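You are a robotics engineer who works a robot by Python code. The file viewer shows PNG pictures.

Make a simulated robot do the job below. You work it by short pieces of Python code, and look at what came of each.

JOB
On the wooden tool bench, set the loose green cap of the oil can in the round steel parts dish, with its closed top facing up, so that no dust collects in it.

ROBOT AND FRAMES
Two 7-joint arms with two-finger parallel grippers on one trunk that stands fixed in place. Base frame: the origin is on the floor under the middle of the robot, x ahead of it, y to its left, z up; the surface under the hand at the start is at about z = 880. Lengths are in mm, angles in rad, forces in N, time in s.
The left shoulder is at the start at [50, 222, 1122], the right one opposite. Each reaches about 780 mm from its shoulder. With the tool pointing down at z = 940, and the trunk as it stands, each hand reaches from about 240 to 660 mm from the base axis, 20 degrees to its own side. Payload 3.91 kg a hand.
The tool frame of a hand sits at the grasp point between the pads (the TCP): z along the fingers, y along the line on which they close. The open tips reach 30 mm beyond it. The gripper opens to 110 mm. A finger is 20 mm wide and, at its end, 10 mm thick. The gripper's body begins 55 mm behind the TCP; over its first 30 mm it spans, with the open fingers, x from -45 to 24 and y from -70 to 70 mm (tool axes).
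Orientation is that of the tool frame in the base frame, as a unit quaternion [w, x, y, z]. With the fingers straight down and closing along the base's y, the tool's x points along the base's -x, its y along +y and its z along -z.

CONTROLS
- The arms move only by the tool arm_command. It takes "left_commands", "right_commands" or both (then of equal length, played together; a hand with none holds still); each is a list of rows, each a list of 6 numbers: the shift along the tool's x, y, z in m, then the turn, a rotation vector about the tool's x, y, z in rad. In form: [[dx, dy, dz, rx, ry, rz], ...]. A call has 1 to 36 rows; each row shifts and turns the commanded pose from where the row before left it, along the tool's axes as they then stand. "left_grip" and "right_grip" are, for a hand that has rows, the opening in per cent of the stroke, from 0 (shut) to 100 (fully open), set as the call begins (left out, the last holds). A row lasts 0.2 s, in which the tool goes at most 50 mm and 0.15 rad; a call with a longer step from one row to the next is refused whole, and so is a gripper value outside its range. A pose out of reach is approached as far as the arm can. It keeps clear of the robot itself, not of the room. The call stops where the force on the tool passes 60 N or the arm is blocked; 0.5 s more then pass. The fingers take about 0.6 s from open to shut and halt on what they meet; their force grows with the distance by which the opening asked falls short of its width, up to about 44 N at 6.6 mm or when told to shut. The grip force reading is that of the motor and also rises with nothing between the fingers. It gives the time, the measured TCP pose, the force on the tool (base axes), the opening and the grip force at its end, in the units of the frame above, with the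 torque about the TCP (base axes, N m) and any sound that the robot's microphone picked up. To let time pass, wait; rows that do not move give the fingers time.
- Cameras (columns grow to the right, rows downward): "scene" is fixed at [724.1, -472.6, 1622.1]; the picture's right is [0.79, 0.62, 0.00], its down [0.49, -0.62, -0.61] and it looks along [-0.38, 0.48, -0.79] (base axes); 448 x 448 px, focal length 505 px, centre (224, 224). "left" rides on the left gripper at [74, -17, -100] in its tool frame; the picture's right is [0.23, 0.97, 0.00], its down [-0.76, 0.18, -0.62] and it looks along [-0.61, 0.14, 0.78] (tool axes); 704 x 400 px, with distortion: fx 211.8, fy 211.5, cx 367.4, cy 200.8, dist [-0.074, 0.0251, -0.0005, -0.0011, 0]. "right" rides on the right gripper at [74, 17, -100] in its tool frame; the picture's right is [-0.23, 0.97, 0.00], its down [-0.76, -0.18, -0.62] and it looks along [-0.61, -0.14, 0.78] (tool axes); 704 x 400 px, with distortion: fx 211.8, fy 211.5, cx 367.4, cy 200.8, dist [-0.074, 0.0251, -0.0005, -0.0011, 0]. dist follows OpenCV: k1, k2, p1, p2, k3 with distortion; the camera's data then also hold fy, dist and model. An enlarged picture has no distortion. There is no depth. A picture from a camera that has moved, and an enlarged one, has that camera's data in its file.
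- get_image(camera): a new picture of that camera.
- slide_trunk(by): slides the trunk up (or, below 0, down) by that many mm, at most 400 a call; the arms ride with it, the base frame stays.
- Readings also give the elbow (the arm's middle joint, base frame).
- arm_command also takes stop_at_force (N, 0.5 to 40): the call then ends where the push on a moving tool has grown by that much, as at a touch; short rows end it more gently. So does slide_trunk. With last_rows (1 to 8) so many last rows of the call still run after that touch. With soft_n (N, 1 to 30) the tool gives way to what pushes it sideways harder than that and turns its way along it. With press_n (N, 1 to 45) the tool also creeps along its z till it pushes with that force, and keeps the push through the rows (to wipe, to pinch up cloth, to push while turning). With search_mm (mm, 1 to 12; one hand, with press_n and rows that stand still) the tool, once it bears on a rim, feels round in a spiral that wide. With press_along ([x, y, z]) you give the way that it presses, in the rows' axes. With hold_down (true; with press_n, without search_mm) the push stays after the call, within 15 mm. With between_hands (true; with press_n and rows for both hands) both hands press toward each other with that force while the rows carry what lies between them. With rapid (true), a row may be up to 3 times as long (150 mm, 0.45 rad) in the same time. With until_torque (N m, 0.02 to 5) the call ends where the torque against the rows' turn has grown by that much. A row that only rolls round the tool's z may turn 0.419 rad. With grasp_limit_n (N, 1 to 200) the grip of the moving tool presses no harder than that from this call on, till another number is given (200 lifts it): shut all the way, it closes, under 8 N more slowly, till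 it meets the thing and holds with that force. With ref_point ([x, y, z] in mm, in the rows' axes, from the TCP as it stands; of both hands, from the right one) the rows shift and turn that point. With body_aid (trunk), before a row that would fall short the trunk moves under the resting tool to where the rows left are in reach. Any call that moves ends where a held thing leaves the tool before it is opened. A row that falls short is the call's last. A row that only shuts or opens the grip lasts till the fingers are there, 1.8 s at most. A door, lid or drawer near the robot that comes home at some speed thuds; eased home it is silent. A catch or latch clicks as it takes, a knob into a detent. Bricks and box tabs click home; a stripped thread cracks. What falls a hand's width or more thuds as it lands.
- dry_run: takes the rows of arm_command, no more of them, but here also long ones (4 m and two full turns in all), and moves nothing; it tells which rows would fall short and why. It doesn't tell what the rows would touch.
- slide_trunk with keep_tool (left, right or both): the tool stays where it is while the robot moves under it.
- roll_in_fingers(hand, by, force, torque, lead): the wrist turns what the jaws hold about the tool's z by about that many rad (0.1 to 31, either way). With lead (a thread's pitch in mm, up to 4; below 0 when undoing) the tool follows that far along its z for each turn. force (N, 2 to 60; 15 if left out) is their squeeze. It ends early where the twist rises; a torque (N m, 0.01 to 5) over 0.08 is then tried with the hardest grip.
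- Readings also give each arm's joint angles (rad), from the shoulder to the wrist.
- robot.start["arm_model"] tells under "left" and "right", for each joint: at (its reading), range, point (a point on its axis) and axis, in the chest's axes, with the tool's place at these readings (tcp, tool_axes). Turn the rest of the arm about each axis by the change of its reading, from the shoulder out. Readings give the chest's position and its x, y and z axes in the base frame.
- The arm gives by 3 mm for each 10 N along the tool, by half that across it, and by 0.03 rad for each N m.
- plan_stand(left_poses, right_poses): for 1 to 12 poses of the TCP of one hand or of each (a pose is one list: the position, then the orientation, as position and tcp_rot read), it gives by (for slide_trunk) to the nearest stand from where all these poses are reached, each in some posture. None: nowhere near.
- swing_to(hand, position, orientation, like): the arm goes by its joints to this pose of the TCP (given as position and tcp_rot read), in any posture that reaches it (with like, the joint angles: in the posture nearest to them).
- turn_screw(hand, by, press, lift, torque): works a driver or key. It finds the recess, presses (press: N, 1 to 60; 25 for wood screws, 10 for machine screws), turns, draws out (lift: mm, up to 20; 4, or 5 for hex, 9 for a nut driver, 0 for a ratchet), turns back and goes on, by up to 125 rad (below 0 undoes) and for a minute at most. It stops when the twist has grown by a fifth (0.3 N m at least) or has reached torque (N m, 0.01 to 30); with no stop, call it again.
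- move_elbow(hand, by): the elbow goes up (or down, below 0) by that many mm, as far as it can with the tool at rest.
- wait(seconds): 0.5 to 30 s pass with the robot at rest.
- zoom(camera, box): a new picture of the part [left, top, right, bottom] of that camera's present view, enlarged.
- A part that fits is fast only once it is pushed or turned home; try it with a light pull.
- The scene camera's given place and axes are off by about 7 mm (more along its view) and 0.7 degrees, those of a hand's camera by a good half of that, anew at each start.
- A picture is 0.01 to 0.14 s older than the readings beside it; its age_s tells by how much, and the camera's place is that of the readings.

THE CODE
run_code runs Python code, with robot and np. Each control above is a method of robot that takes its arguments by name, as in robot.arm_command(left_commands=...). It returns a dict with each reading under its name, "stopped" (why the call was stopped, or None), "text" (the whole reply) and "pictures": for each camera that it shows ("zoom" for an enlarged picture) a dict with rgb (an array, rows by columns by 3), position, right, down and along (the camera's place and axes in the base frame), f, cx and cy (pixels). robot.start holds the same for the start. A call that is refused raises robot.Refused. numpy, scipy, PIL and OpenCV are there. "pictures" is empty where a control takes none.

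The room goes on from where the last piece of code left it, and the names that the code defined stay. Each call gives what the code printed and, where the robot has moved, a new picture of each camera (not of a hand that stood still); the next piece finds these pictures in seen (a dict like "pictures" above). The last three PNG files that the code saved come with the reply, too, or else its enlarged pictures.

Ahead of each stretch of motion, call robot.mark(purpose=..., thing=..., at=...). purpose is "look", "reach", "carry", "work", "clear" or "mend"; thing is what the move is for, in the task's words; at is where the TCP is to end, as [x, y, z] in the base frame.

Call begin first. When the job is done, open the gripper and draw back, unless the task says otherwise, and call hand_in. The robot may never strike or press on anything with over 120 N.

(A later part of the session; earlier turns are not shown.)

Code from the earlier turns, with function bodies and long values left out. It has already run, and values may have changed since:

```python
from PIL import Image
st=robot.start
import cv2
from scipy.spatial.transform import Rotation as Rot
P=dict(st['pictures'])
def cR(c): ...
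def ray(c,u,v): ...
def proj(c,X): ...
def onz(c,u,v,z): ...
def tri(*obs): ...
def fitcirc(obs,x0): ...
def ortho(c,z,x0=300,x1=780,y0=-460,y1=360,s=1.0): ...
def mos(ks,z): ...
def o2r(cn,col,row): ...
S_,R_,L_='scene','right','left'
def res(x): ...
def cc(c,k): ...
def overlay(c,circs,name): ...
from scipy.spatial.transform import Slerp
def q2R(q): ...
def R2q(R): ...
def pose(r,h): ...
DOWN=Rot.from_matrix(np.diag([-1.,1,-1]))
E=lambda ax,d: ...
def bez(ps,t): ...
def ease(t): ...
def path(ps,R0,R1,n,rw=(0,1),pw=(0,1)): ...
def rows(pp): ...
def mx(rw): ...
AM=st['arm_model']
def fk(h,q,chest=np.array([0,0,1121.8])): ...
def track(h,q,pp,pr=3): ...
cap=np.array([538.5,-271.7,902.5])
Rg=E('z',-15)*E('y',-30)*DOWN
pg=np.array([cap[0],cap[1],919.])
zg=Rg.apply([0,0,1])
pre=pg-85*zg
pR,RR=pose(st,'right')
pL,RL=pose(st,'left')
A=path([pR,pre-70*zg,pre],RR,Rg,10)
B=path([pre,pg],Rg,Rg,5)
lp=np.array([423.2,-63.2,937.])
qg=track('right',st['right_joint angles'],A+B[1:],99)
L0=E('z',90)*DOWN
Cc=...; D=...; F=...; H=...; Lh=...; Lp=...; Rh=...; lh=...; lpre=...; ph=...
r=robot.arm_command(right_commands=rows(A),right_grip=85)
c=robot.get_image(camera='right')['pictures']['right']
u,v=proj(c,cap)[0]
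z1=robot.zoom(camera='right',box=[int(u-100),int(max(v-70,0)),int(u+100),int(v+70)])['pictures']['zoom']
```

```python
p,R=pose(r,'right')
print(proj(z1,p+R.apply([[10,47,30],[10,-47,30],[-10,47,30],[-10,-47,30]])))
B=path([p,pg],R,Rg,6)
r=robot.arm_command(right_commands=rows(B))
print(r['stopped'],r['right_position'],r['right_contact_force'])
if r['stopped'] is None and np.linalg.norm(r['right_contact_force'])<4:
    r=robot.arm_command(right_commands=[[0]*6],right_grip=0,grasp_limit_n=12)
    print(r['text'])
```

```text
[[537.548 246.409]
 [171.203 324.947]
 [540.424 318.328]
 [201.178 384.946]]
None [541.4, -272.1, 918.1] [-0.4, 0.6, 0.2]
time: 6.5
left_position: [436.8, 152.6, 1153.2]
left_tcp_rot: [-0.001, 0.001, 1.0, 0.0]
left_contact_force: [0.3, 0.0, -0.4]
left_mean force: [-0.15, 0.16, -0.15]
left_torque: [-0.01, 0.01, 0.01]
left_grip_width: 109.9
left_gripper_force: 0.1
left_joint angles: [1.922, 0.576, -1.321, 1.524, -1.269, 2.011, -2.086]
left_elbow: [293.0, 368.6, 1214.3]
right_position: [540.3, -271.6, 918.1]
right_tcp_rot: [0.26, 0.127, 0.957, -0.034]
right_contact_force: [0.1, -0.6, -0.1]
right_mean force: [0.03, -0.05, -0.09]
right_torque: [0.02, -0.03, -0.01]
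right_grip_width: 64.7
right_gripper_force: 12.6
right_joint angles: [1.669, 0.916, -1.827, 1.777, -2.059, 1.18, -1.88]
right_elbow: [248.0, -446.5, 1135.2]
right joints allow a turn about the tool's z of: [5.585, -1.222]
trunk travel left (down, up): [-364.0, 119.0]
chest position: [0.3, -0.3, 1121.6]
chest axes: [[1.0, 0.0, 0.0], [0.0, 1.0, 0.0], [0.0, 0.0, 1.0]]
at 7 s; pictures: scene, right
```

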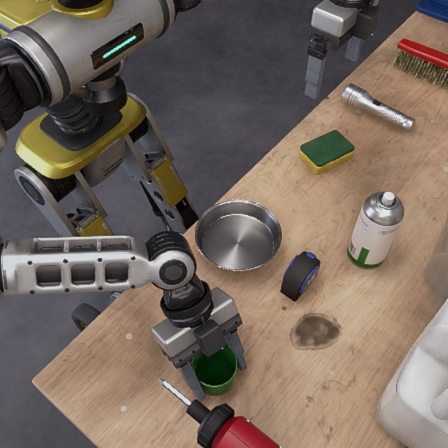

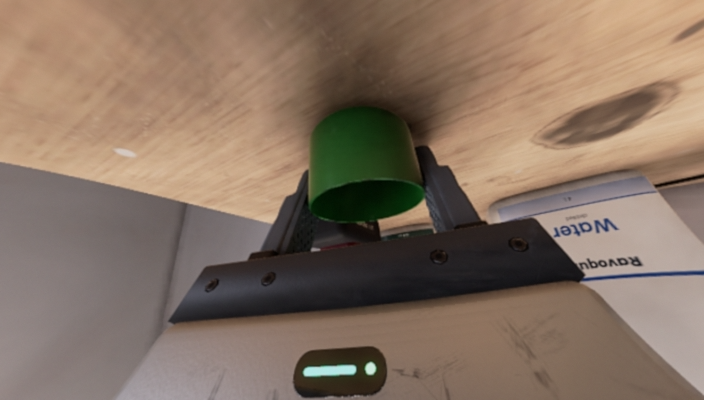

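```python
p,R=pose(r,'right');pL,RL=pose(r,'left')
cap_t=R.inv().apply(cap-p);ax_t=R.inv().apply([0,0,-1]);print(cap_t,ax_t)
zg0=robot.zoom(camera='right',box=[256,95,476,235])['pictures']['zoom']
overlay(zg0,[(538.5,-271.7,925.2,32.5),(538.5,-271.7,882,31)],'o1.png')
W=E('y',25);H=np.array([455,-75,1085.]);ax=np.array([0,1.,0])
Rh=W*E('x',90)*E('y',-30)*DOWN;ph=H-Rh.apply(cap_t)
Lh=W*E('x',-90)*L0;lh=H+22.5*ax;lpre=lh+75*ax
n=25
Cc=path([p,p-130*zg,ph+[0,-70,0],ph],R,Rh,n,rw=(0.18,1))
D=path([pL,lpre+70*ax,lpre],RL,Lh,n)
def trap(t,a=0.2):
    t=min(max(t,0),1);v=1/(1-a)
    return v*t*t/(2*a) if t<a else (1-v*(1-t)**2/(2*a) if t>1-a else v*(t-a/2))
sl=Slerp([0,1],Rot.concatenate([RL,Lh]));D=[(d[0],sl(trap(i/n))) for i,d in enumerate(D)]
print(mx(rows(Cc)),mx(rows(D)))
G=np.array([[x,y,z] for x in(-45,0,24) for y in(-70,0,70) for z in(-55,-85,-110)]+[[x,y,z] for x in(-10,10) for y in(-58,58) for z in(30,0,-30)]+[[50*np.cos(a),50*np.sin(a),z] for a in np.arange(0,6.28,.5) for z in(-140,-190,-240)]+[[100,y,-100] for y in(-40,40)],float)
def segd(X,a,b):
    a=np.array(a,float);b=np.array(b,float);t=np.clip((X-a)@(b-a)/((b-a)@(b-a)),0,1);return np.linalg.norm(X-a-t[:,None]*(b-a),axis=1).min()
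def clear(pp):
    for nme,a,b,rad in[('bit',[528,-360,1044],[600,-360,1044],4),('drill',[610,-360,1044],[720,-360,1044],30),('can',[610,64,880],[610,64,1010],35),('tape',[545,-60,880],[545,-60,910],38)]:
        print(nme,round(min(segd(q+Q.apply(G),a,b)-rad for q,Q in pp)),end='; ')
    print()
clear(Cc);clear(D)
track('right',r['right_joint angles'],Cc,5);track('left',r['left_joint angles'],D+[(lh,Lh)],5)
print(robot.dry_run(right_commands=rows(Cc+[Cc[-1]]),left_commands=rows(D+[(lh,Lh)]))['text'])
```

```text
[ 9.368 -0.581 12.59 ] [ 0.506 -0.001  0.863]
(25, np.float64(0.0179), np.float64(0.121)) (25, np.float64(0.0094), np.float64(0.118))
bit 30; drill 67; can 171; tape 104; 
bit 349; drill 337; can 54; tape 119; 
0 [ 540. -272.  918.] [ 1.67  0.92 -1.83  1.78 -2.06  1.18 -1.88] elb [ 246. -447. 1136.] err 0.0
5 [ 523. -265.  949.] [ 1.73  0.95 -1.8   1.86 -2.02  1.26 -1.86] elb [ 238. -452. 1147.] err 0.0
10 [ 489. -231. 1014.] [ 1.82  1.03 -1.67  1.97 -1.76  1.27 -1.81] elb [ 215. -468. 1161.] err 0.0
15 [ 465. -168. 1065.] [ 1.77  1.12 -1.52  2.02 -1.43  0.99 -1.66] elb [ 195. -481. 1152.] err 0.0
20 [ 457. -111. 1083.] [ 1.59  1.15 -1.46  2.09 -1.27  0.51 -1.56] elb [ 190. -486. 1126.] err 0.0
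25 [ 457.  -91. 1085.] [ 1.47  1.13 -1.44  2.12 -1.21  0.29 -1.58] elb [ 194. -483. 1110.] err 0.0
0 [ 437.  153. 1153.] [ 1.92  0.58 -1.33  1.52 -1.27  2.01 -2.09] elb [ 293.  368. 1216.] err 0.0
5 [ 440.  141. 1141.] [ 1.86  0.55 -1.32  1.4  -1.13  1.99 -1.93] elb [ 301.  362. 1202.] err 0.0
10 [ 447.  110. 1114.] [ 1.7   0.56 -1.3   1.27 -0.86  1.84 -1.6 ] elb [ 309.  364. 1162.] err 0.0
15 [ 453.   70. 1093.] [ 1.51  0.63 -1.27  1.34 -0.64  1.5  -1.28] elb [ 302.  382. 1113.] err 0.0
20 [ 455.   36. 1086.] [ 1.31  0.75 -1.23  1.59 -0.47  1.   -1.02] elb [ 275.  411. 1069.] err 0.0
25 [ 455.   22. 1085.] [ 1.21  0.8  -1.21  1.75 -0.39  0.69 -0.92] elb [ 260.  422. 1051.] err 0.0
26 [ 455.  -52. 1085.] [ 1.27  0.61 -1.29  1.71 -0.46  0.54 -0.87] elb [ 296.  376. 1052.] err 0.0
every row is in reach
at 7 s; pictures: scene, o1.png
```

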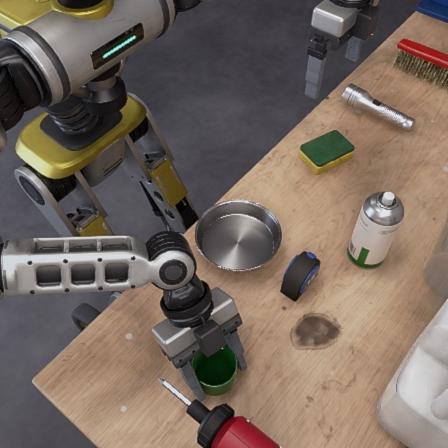

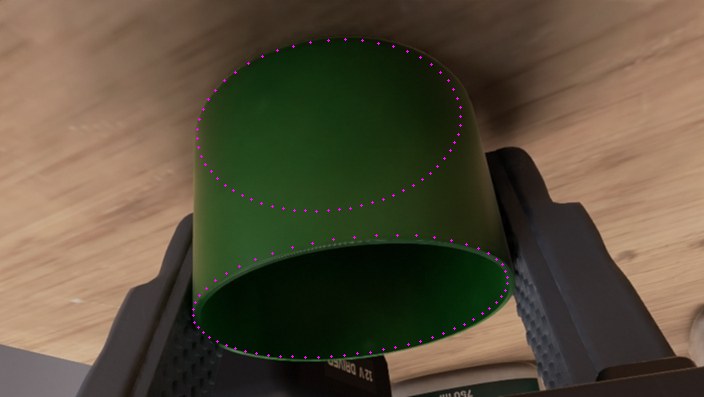

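```python
robot.mark(purpose='carry',thing='green cap',at=ph.tolist())
r=robot.arm_command(right_commands=rows(Cc),left_commands=rows(D),left_grip=82)
print(r['text'])
zl=robot.zoom(camera='left',box=[266,70,466,210])['pictures']['zoom']
zr=robot.zoom(camera='right',box=[256,95,476,235])['pictures']['zoom']
u,v=proj(cc(P['scene'],S_),H)[0]
zs=robot.zoom(camera='scene',box=[int(u-90),int(max(0,v-90)),int(u+90),int(v+90)])['pictures']['zoom']
def ring(cen,a,rad,n=60):
    a=a/np.linalg.norm(a);e1=np.cross(a,[1,0.1,0.2]);e1/=np.linalg.norm(e1);e2=np.cross(a,e1);t=np.linspace(0,2*np.pi,n,endpoint=False)
    return cen+rad*(np.outer(np.cos(t),e1)+np.outer(np.sin(t),e2))
def ovcap(c,cen,a,name):
    im=c['rgb'].copy()
    for X in (ring(cen-22.5*a,a,32.7),ring(cen+21.5*a,a,32)):
        for u,v in proj(c,X): cv2.circle(im,(int(round(u)),int(round(v))),1,(255,0,255),-1)
    Image.fromarray(im).save(name)
p,R=pose(r,'right');cen=p+R.apply(cap_t);a=R.apply(ax_t);print(cen,a)
ovcap(zl,cen,a,'o1.png');ovcap(zr,cen,a,'o2.png');Image.fromarray(zs['rgb']).save('o3.png')
```

```text
time: 11.9
left_position: [455.1, 23.6, 1084.9]
left_tcp_rot: [0.597, 0.596, -0.38, 0.381]
left_contact_force: [0.3, -0.3, 0.9]
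left_torque: [0.01, 0.01, 0.05]
left_grip_width: 90.1
left_gripper_force: 0.1
left_joint angles: [1.393, 0.833, -1.452, 1.751, -0.127, 0.656, -1.124]
left_elbow: [261.6, 428.5, 1086.3]
right_position: [456.3, -90.4, 1085.1]
right_tcp_rot: [0.032, 0.328, 0.707, 0.626]
right_contact_force: [0.0, -0.4, -0.3]
right_torque: [-0.01, 0.0, -0.03]
right_grip_width: 64.6
right_gripper_force: 12.1
right_joint angles: [1.485, 1.131, -1.454, 2.117, -1.216, 0.288, -1.56]
right_elbow: [193.8, -481.2, 1109.7]
left joints allow a turn about the tool's z of: [2.618, -4.887]
right joints allow a turn about the tool's z of: [6.283, -1.571]
trunk travel left (down, up): [-364.0, 119.0]
chest position: [0.3, -0.3, 1121.6]
chest axes: [[1.0, 0.0, 0.0], [0.0, 1.0, 0.0], [0.0, 0.0, 1.0]]
[ 454.458  -74.806 1085.296] [-0.003  1.    -0.001]
at 12 s; pictures: scene, right, left, o1.png, o2.png, o3.png
```

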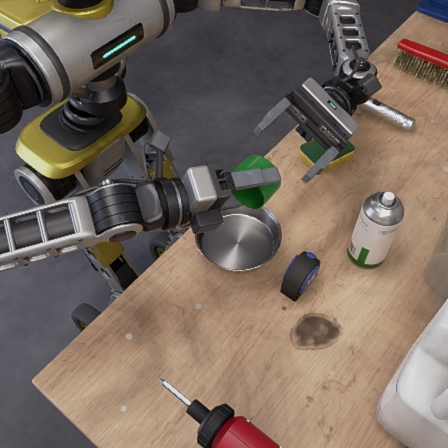

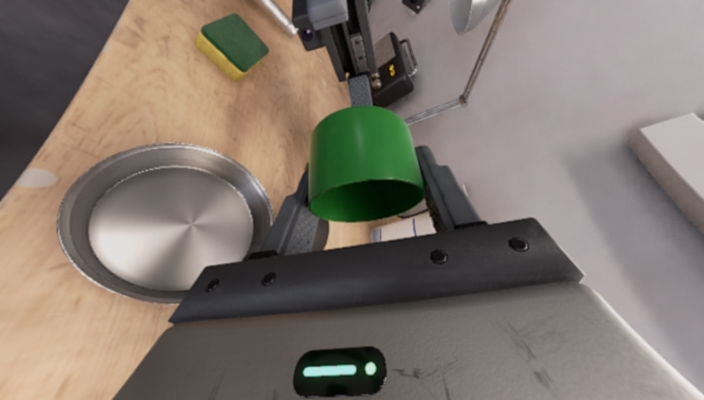

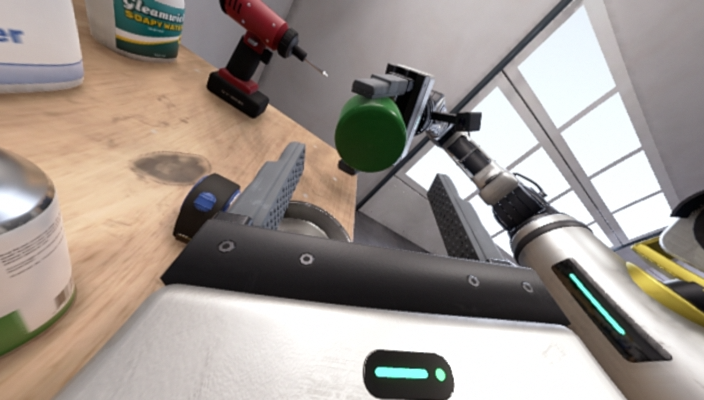

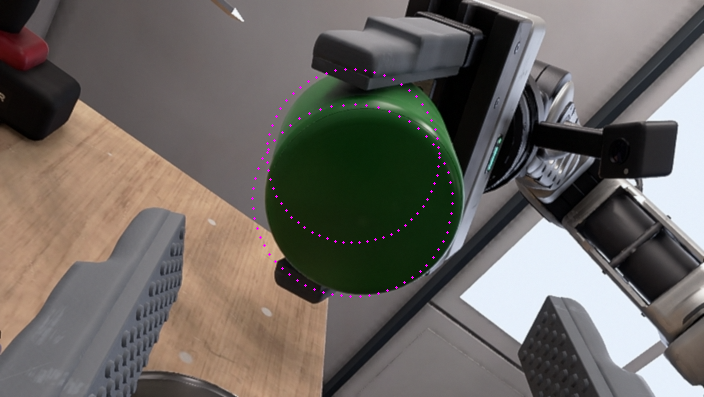

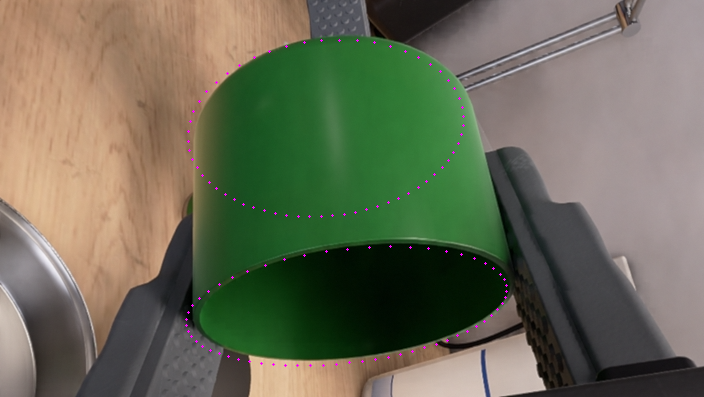

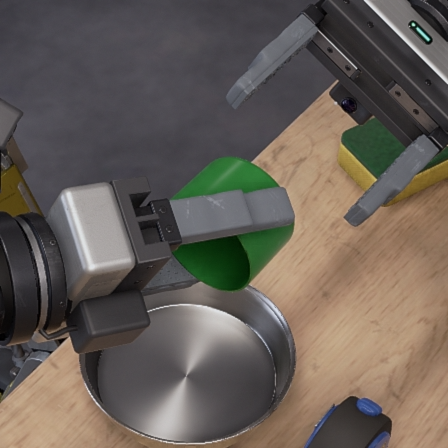

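```python
pL,RL=pose(r,'left')
print(proj(zl,pL+RL.apply([[9,-46,30],[-9,-46,30],[9,46,30],[-9,46,30]])), zl['f'])
print(RL.inv().apply(zl['position']-pL),RL.inv().apply(cR(zl)))
print(RL.inv().apply(cen-pL),RL.inv().apply(a))
```

```text
[[167.692 211.701]
 [165.564 276.852]
 [528.341 288.891]
 [501.93  343.633]] 577.8
[  73.637  -14.889 -100.963] [[ 0.227  0.974  0.003]
 [-0.762  0.18  -0.623]
 [-0.607  0.139  0.783]]
[-0.104  0.707 98.406] [-0.     0.003 -1.   ]
at 12 s; pictures: none, as the robot has not moved
```

```python
lh=cen+22.5*a+RL.apply([0.7,0,0])
robot.mark(purpose='reach',thing='green cap',at=lh.tolist())
r=robot.arm_command(left_commands=rows(path([pL,lh],RL,Lh,6)))
print(r['stopped'],r['left_position'],lh,r['left_contact_force'],r['right_contact_force'])
if r['stopped'] is None and np.linalg.norm(r['left_contact_force'])<3 and np.linalg.norm(np.array(r['left_position'])-lh)<4:
    r=robot.arm_command(left_commands=[[0]*6],left_grip=0,grasp_limit_n=12)
print(r['text'])
zl=robot.zoom(camera='left',box=[266,95,486,235])['pictures']['zoom']
zs=robot.zoom(camera='scene',box=[190,110,330,250])['pictures']['zoom']
```

```text
None [452.9, -52.3, 1086.5] [ 454.678  -52.305 1085.907] [-0.3, 0.3, 1.0] [1.2, 0.2, 0.4]
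time: 15.8
left_position: [453.1, -52.2, 1086.5]
left_tcp_rot: [0.596, 0.597, -0.379, 0.381]
left_contact_force: [2.2, 1.1, -0.4]
left_mean force: [0.47, 0.24, 0.21]
left_torque: [0.06, -0.01, 0.01]
left_grip_width: 64.5
left_gripper_force: 13.1
left_joint angles: [1.421, 0.632, -1.491, 1.714, -0.138, 0.489, -1.115]
left_elbow: [299.1, 380.5, 1086.8]
right_position: [455.8, -90.4, 1085.4]
right_tcp_rot: [0.031, 0.326, 0.707, 0.627]
right_contact_force: [-2.5, -1.8, 2.3]
right_mean force: [-0.41, -0.09, 0.01]
right_torque: [0.02, 0.06, 0.1]
right_grip_width: 64.6
right_gripper_force: 12.4
right_joint angles: [1.482, 1.133, -1.45, 2.117, -1.211, 0.288, -1.569]
right_elbow: [195.4, -484.8, 1113.6]
left joints allow a turn about the tool's z of: [2.618, -5.061]
trunk travel left (down, up): [-364.0, 119.0]
chest position: [0.3, -0.7, 1123.9]
chest axes: [[1.0, 0.0, 0.0], [0.0, 1.0, 0.0], [0.0, 0.0, 1.0]]
at 16 s; pictures: scene, left, 037_zoom.png, 038_zoom.png
```

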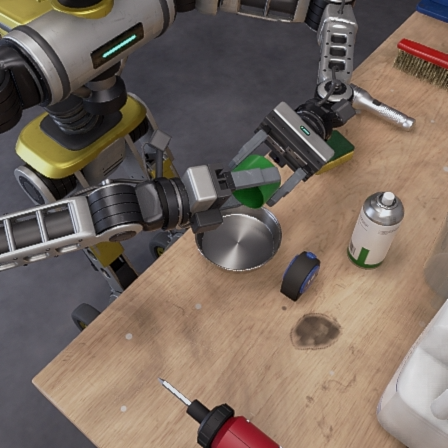

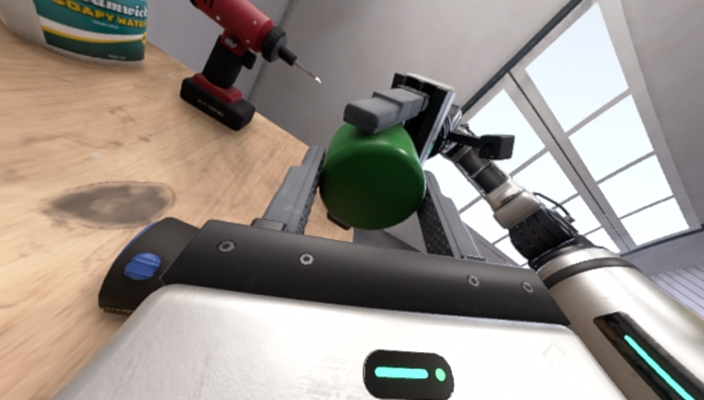

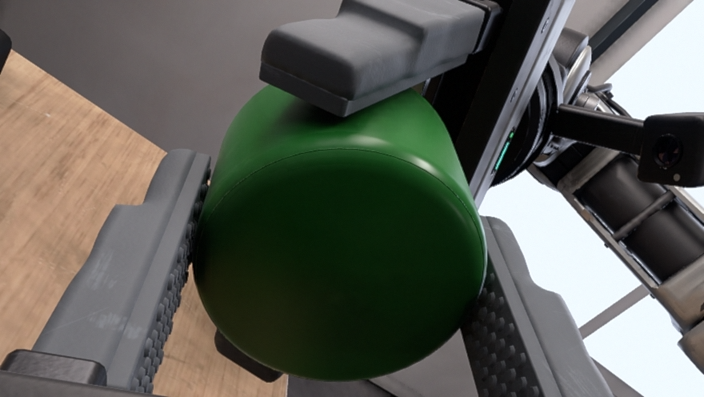

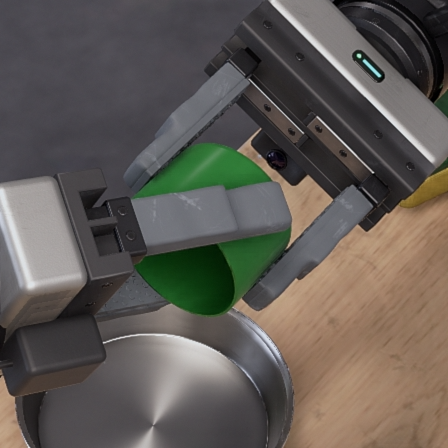

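```python
print('wall foot',onz(P['right'],220,193,0),onz(P['right'],100,60,0))
p,R=pose(r,'right');zt=R.apply([0,0,1]);pe=p-175*zt
K=path([p,pe],R,R,9);clear(K);track('right',r['right_joint angles'],K,9)
t=robot.dry_run(right_commands=rows(K))['text'];print(t)
if 'every row' in t and onz(P['right'],100,60,0)[1]<-750:
    robot.mark(purpose='clear',thing='green cap',at=pe.tolist())
    r=robot.arm_command(right_commands=[[0]*6],right_grip=85)
    print(r['stopped'],r['right_grip_width'],r['left_grip_width'])
    if r['right_grip_width']>85:
        r=robot.arm_command(right_commands=rows(K))
    print(r['text'])
    zl2=robot.zoom(camera='left',box=[266,95,486,235])['pictures']['zoom']
    zr2=robot.zoom(camera='right',box=[286,40,446,160])['pictures']['zoom']
```

```text
wall foot [  925.779 -1502.038     0.   ] [   41.225 -1543.081     0.   ]
bit 154; drill 192; can 172; tape 108; 
0 [ 456.  -90. 1085.] [ 1.48  1.13 -1.45  2.12 -1.21  0.29 -1.57] elb [ 194. -483. 1111.] err 0.0
9 [ 377. -242. 1122.] [ 1.3   1.72 -1.18  2.18 -0.35  0.68 -2.34] elb [  26. -519. 1136.] err 0.0
every row is in reach
None 93.5 64.5
time: 18.6
left_position: [453.8, -51.3, 1086.3]
left_tcp_rot: [0.596, 0.597, -0.379, 0.382]
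left_contact_force: [-0.7, 1.1, -0.2]
left_torque: [0.01, 0.0, 0.02]
left_grip_width: 64.5
left_gripper_force: 12.5
left_joint angles: [1.419, 0.634, -1.489, 1.716, -0.138, 0.489, -1.115]
left_elbow: [299.1, 380.5, 1086.8]
right_position: [376.2, -243.5, 1126.5]
right_tcp_rot: [0.031, 0.326, 0.707, 0.626]
right_contact_force: [0.7, 0.8, 0.8]
right_torque: [-0.01, 0.0, 0.0]
right_grip_width: 93.5
right_gripper_force: 0.1
right_joint angles: [1.265, 1.728, -1.127, 2.18, -0.34, 0.688, -2.339]
right_elbow: [24.1, -519.2, 1141.3]
right joints allow a turn about the tool's z of: [6.283, -0.698]
trunk travel left (down, up): [-364.0, 119.0]
chest position: [0.2, -0.7, 1123.9]
chest axes: [[1.0, 0.0, 0.0001], [0.0, 1.0, 0.0], [-0.0001, 0.0, 1.0]]
at 19 s; pictures: scene, right, 043_zoom.png, 044_zoom.png
```

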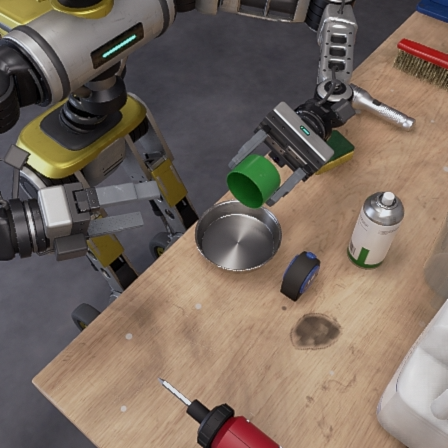

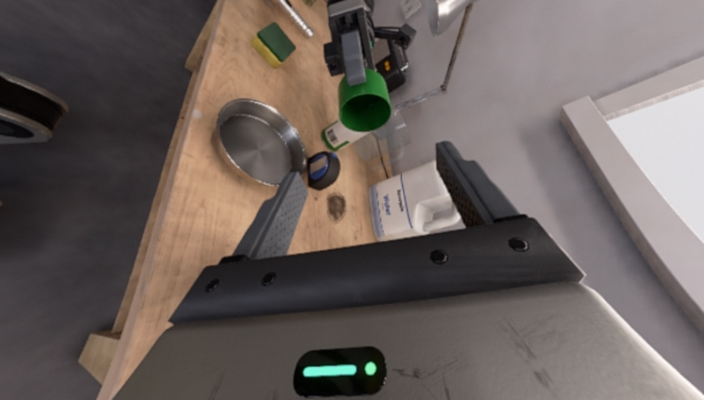

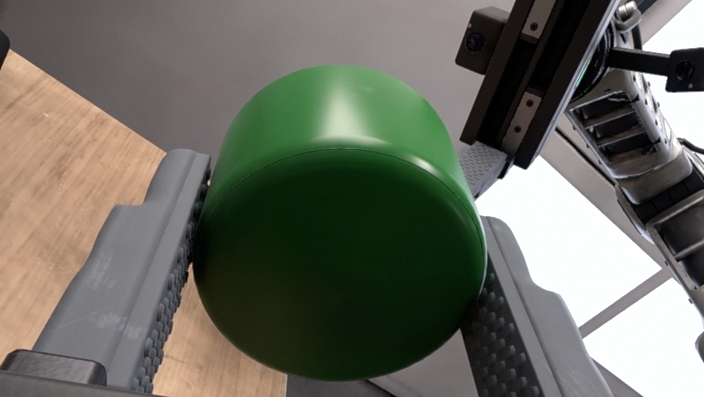

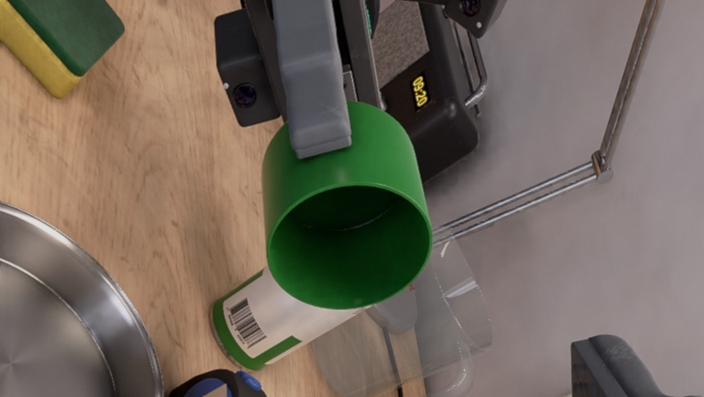

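```python
pL,RL=pose(r,'left')
Lp=E('x',90)*Lh;lp=np.array([422.5,-62.5,937.])
F=path([pL,lp+[0,0,130],lp+[0,0,80],lp+[0,0,14]],RL,Lp,23,rw=(0,0.76))
print(mx(rows(F)));clear(F)
t=robot.dry_run(left_commands=rows(F+[(lp,Lp)]))['text'];print(t)
if 'every row' in t:
    robot.mark(purpose='carry',thing='green cap',at=lp.tolist())
    r=robot.arm_command(left_commands=rows(F))
    print(r['text'])
    zl3=robot.zoom(camera='left',box=[236,60,516,250])['pictures']['zoom']
    zr3=robot.zoom(camera='right',box=[200,70,350,200])['pictures']['zoom']
    zs3=robot.zoom(camera='scene',box=[183,180,293,290])['pictures']['zoom']
```

```text
(23, np.float64(0.0104), np.float64(0.141))
bit 211; drill 219; can 69; tape 30; 
every row is in reach
time: 23.4
left_position: [422.7, -64.8, 949.9]
left_tcp_rot: [0.002, 0.843, -0.538, -0.002]
left_contact_force: [-0.7, -0.4, -0.2]
left_torque: [-0.03, -0.03, 0.0]
left_grip_width: 64.5
left_gripper_force: 11.9
left_joint angles: [2.131, -0.133, -2.224, 1.415, -0.798, 1.068, 0.009]
left_elbow: [303.9, 166.4, 1266.7]
right_position: [376.4, -243.2, 1126.3]
right_tcp_rot: [0.031, 0.326, 0.707, 0.627]
right_contact_force: [0.5, -0.1, 0.4]
right_torque: [0.02, 0.0, 0.02]
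right_grip_width: 93.5
right_gripper_force: 0.0
right_joint angles: [1.265, 1.726, -1.126, 2.18, -0.344, 0.688, -2.334]
right_elbow: [25.7, -517.9, 1137.8]
left joints allow a turn about the tool's z of: [3.142, -1.745]
trunk travel left (down, up): [-364.0, 119.0]
chest position: [-0.2, 1.1, 1120.8]
chest axes: [[1.0, 0.0, -0.0001], [0.0, 1.0, 0.0001], [0.0001, -0.0001, 1.0]]
at 23 s; pictures: scene, left, 048_zoom.png, 049_zoom.png, 050_zoom.png
```

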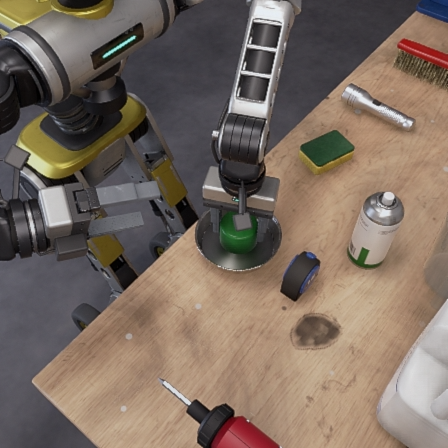

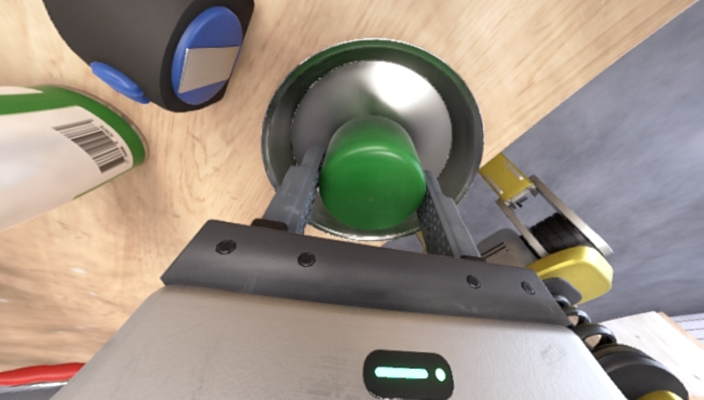

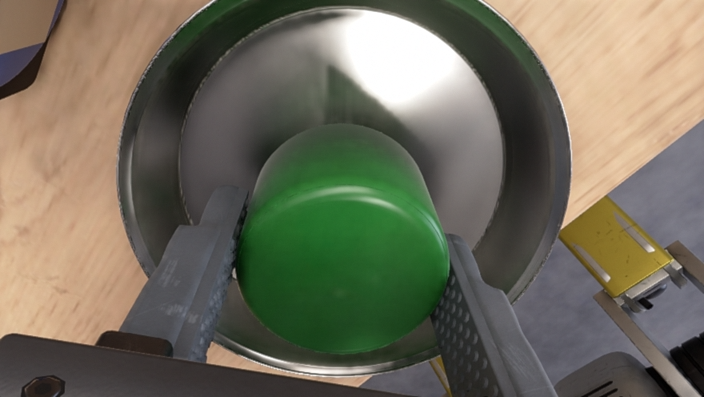

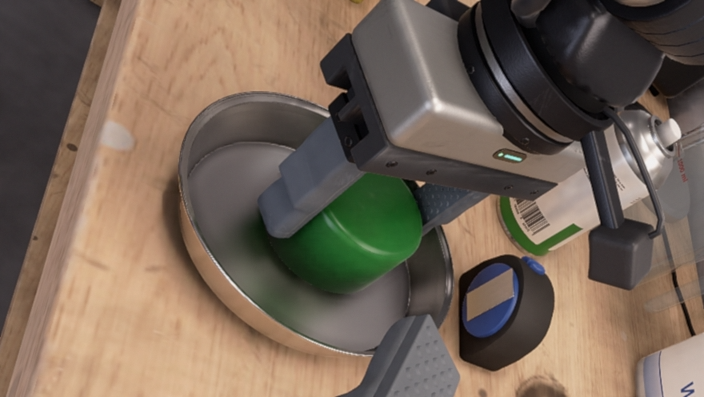

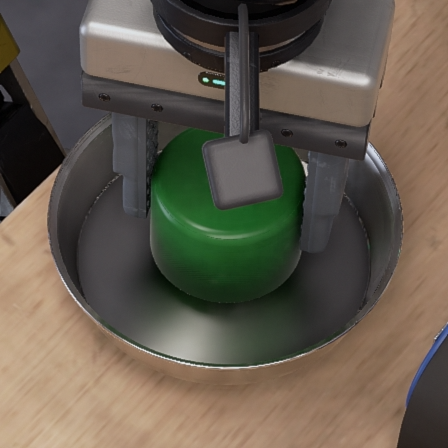

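```python
r=robot.arm_command(left_commands=[[0,0,d/1000,0,0,0] for d in [3,3,2.5,2,1.5,1.5,1.5,1.5,1.5,1.5]],stop_at_force=3)
print(r['stopped']);print(r['text'])
zs4=robot.zoom(camera='scene',box=[183,180,293,290])['pictures']['zoom']
```

```text
stopped in row 7 (left hand): the force on the tool changed by as much as was asked; the commanded pose now lies on the row's line, as far along as the tool got
time: 25.3
left_position: [424.2, -64.1, 940.0]
left_tcp_rot: [0.001, 0.843, -0.538, -0.002]
left_contact_force: [-0.3, 0.6, 0.9]
left_torque: [0.01, -0.02, -0.01]
left_grip_width: 64.5
left_gripper_force: 13.0
left_joint angles: [2.08, -0.12, -2.194, 1.41, -0.867, 1.08, 0.042]
left_elbow: [313.1, 171.0, 1255.9]
right_position: [376.4, -243.1, 1126.4]
right_tcp_rot: [0.031, 0.326, 0.707, 0.627]
right_contact_force: [-0.4, -0.3, -0.2]
right_torque: [-0.03, 0.05, -0.01]
right_grip_width: 93.5
right_gripper_force: 0.0
right_joint angles: [1.267, 1.726, -1.124, 2.178, -0.344, 0.689, -2.332]
right_elbow: [25.7, -517.9, 1137.8]
left joints allow a turn about the tool's z of: [3.142, -2.094]
trunk travel left (down, up): [-363.0, 119.0]
chest position: [-0.3, 1.1, 1120.5]
chest axes: [[1.0, 0.0, 0.0], [0.0, 1.0, 0.0], [0.0, 0.0, 1.0]]
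stopped in row 7 (left hand): the force on the tool changed by as much as was asked; the commanded pose now lies on the row's line, as far along as the tool got
at 25 s; pictures: scene, left, 053_zoom.png
```

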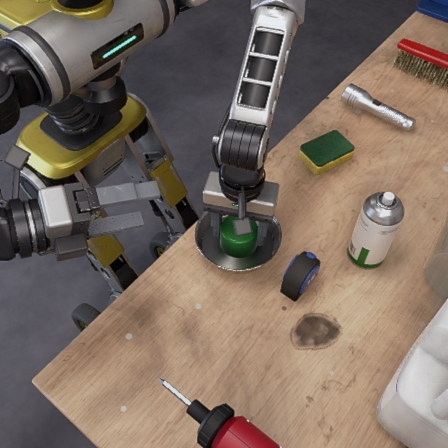

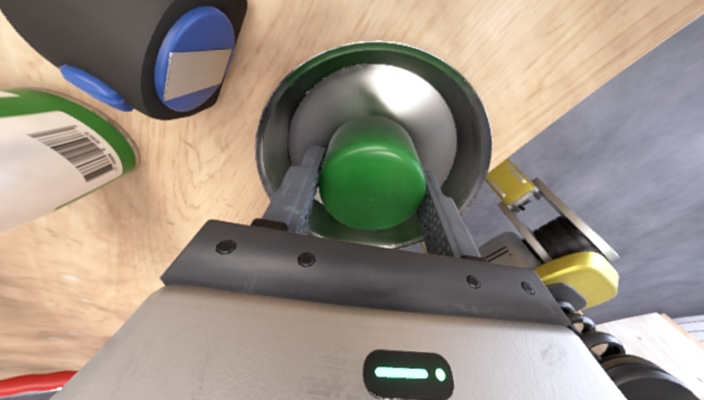

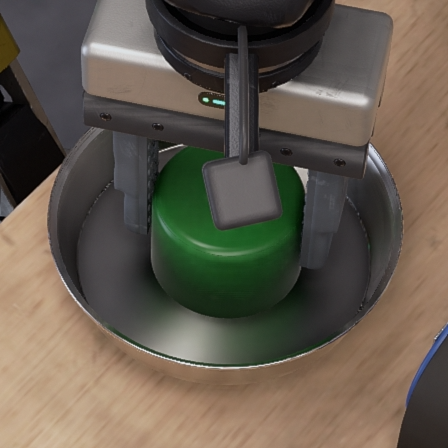

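```python
pL,RL=pose(r,'left');pe=pL+[0,70,140]
U=path([pL,pL+[0,0,70],pL+[0,0,115],pe],RL,RL,10);clear(U)
print(robot.dry_run(left_commands=rows(U))['text'])
robot.mark(purpose='clear',thing='green cap',at=pe.tolist())
r=robot.arm_command(left_commands=[[0]*6],left_grip=80)
print(r['stopped'],r['left_grip_width'],r['left_contact_force'])
if r['left_grip_width']>80:
    r=robot.arm_command(left_commands=rows(U))
print(r['text'])
zs5=robot.zoom(camera='scene',box=[183,180,293,290])['pictures']['zoom']
zr5=robot.zoom(camera='right',box=[200,70,350,200])['pictures']['zoom']
```

```text
bit 208; drill 216; can 107; tape 27; 
every row is in reach
None 88.7 [0.4, -0.5, 1.0]
time: 28.2
left_position: [423.4, 4.8, 1079.9]
left_tcp_rot: [0.001, 0.843, -0.538, -0.001]
left_contact_force: [1.2, -0.1, 0.1]
left_torque: [-0.02, 0.0, 0.0]
left_grip_width: 88.7
left_gripper_force: 0.1
left_joint angles: [2.332, 0.14, -2.082, 1.496, -0.764, 1.351, -0.079]
left_elbow: [271.4, 246.2, 1316.4]
right_position: [376.5, -243.1, 1126.4]
right_tcp_rot: [0.031, 0.326, 0.707, 0.627]
right_contact_force: [-0.8, 0.7, 0.5]
right_torque: [0.01, 0.01, 0.01]
right_grip_width: 93.5
right_gripper_force: 0.0
right_joint angles: [1.267, 1.726, -1.124, 2.178, -0.346, 0.689, -2.33]
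right_elbow: [25.7, -517.9, 1137.8]
left joints allow a turn about the tool's z of: [3.142, -3.491]
trunk travel left (down, up): [-363.0, 119.0]
chest position: [0.2, -1.2, 1120.0]
chest axes: [[1.0, 0.0, -0.0001], [0.0, 1.0, 0.0], [0.0001, 0.0, 1.0]]
at 28 s; pictures: scene, left, 058_zoom.png, 059_zoom.png
```

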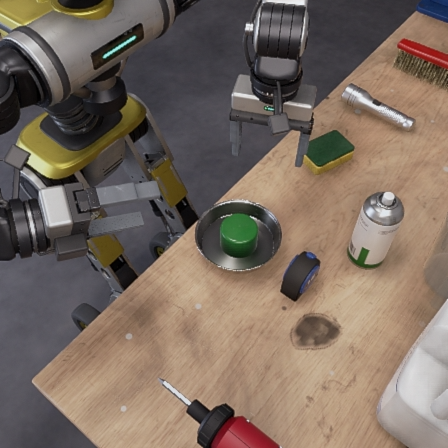

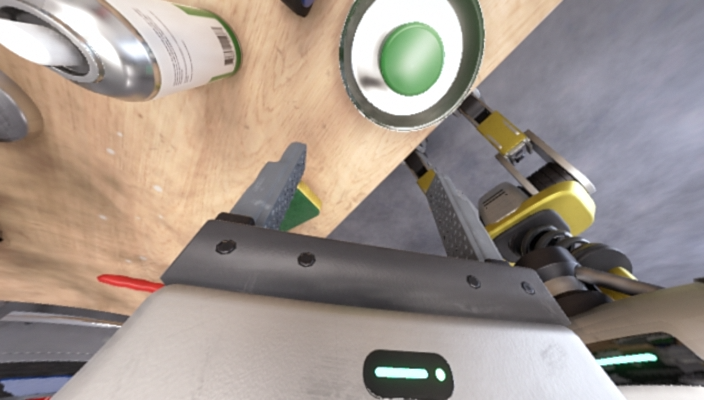

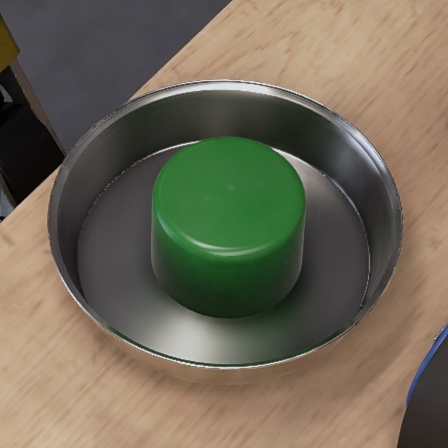

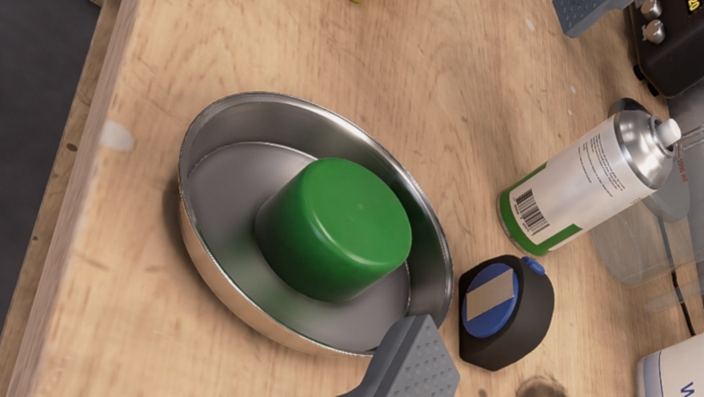

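Request:
hand_in()

```text
Handed in.
```

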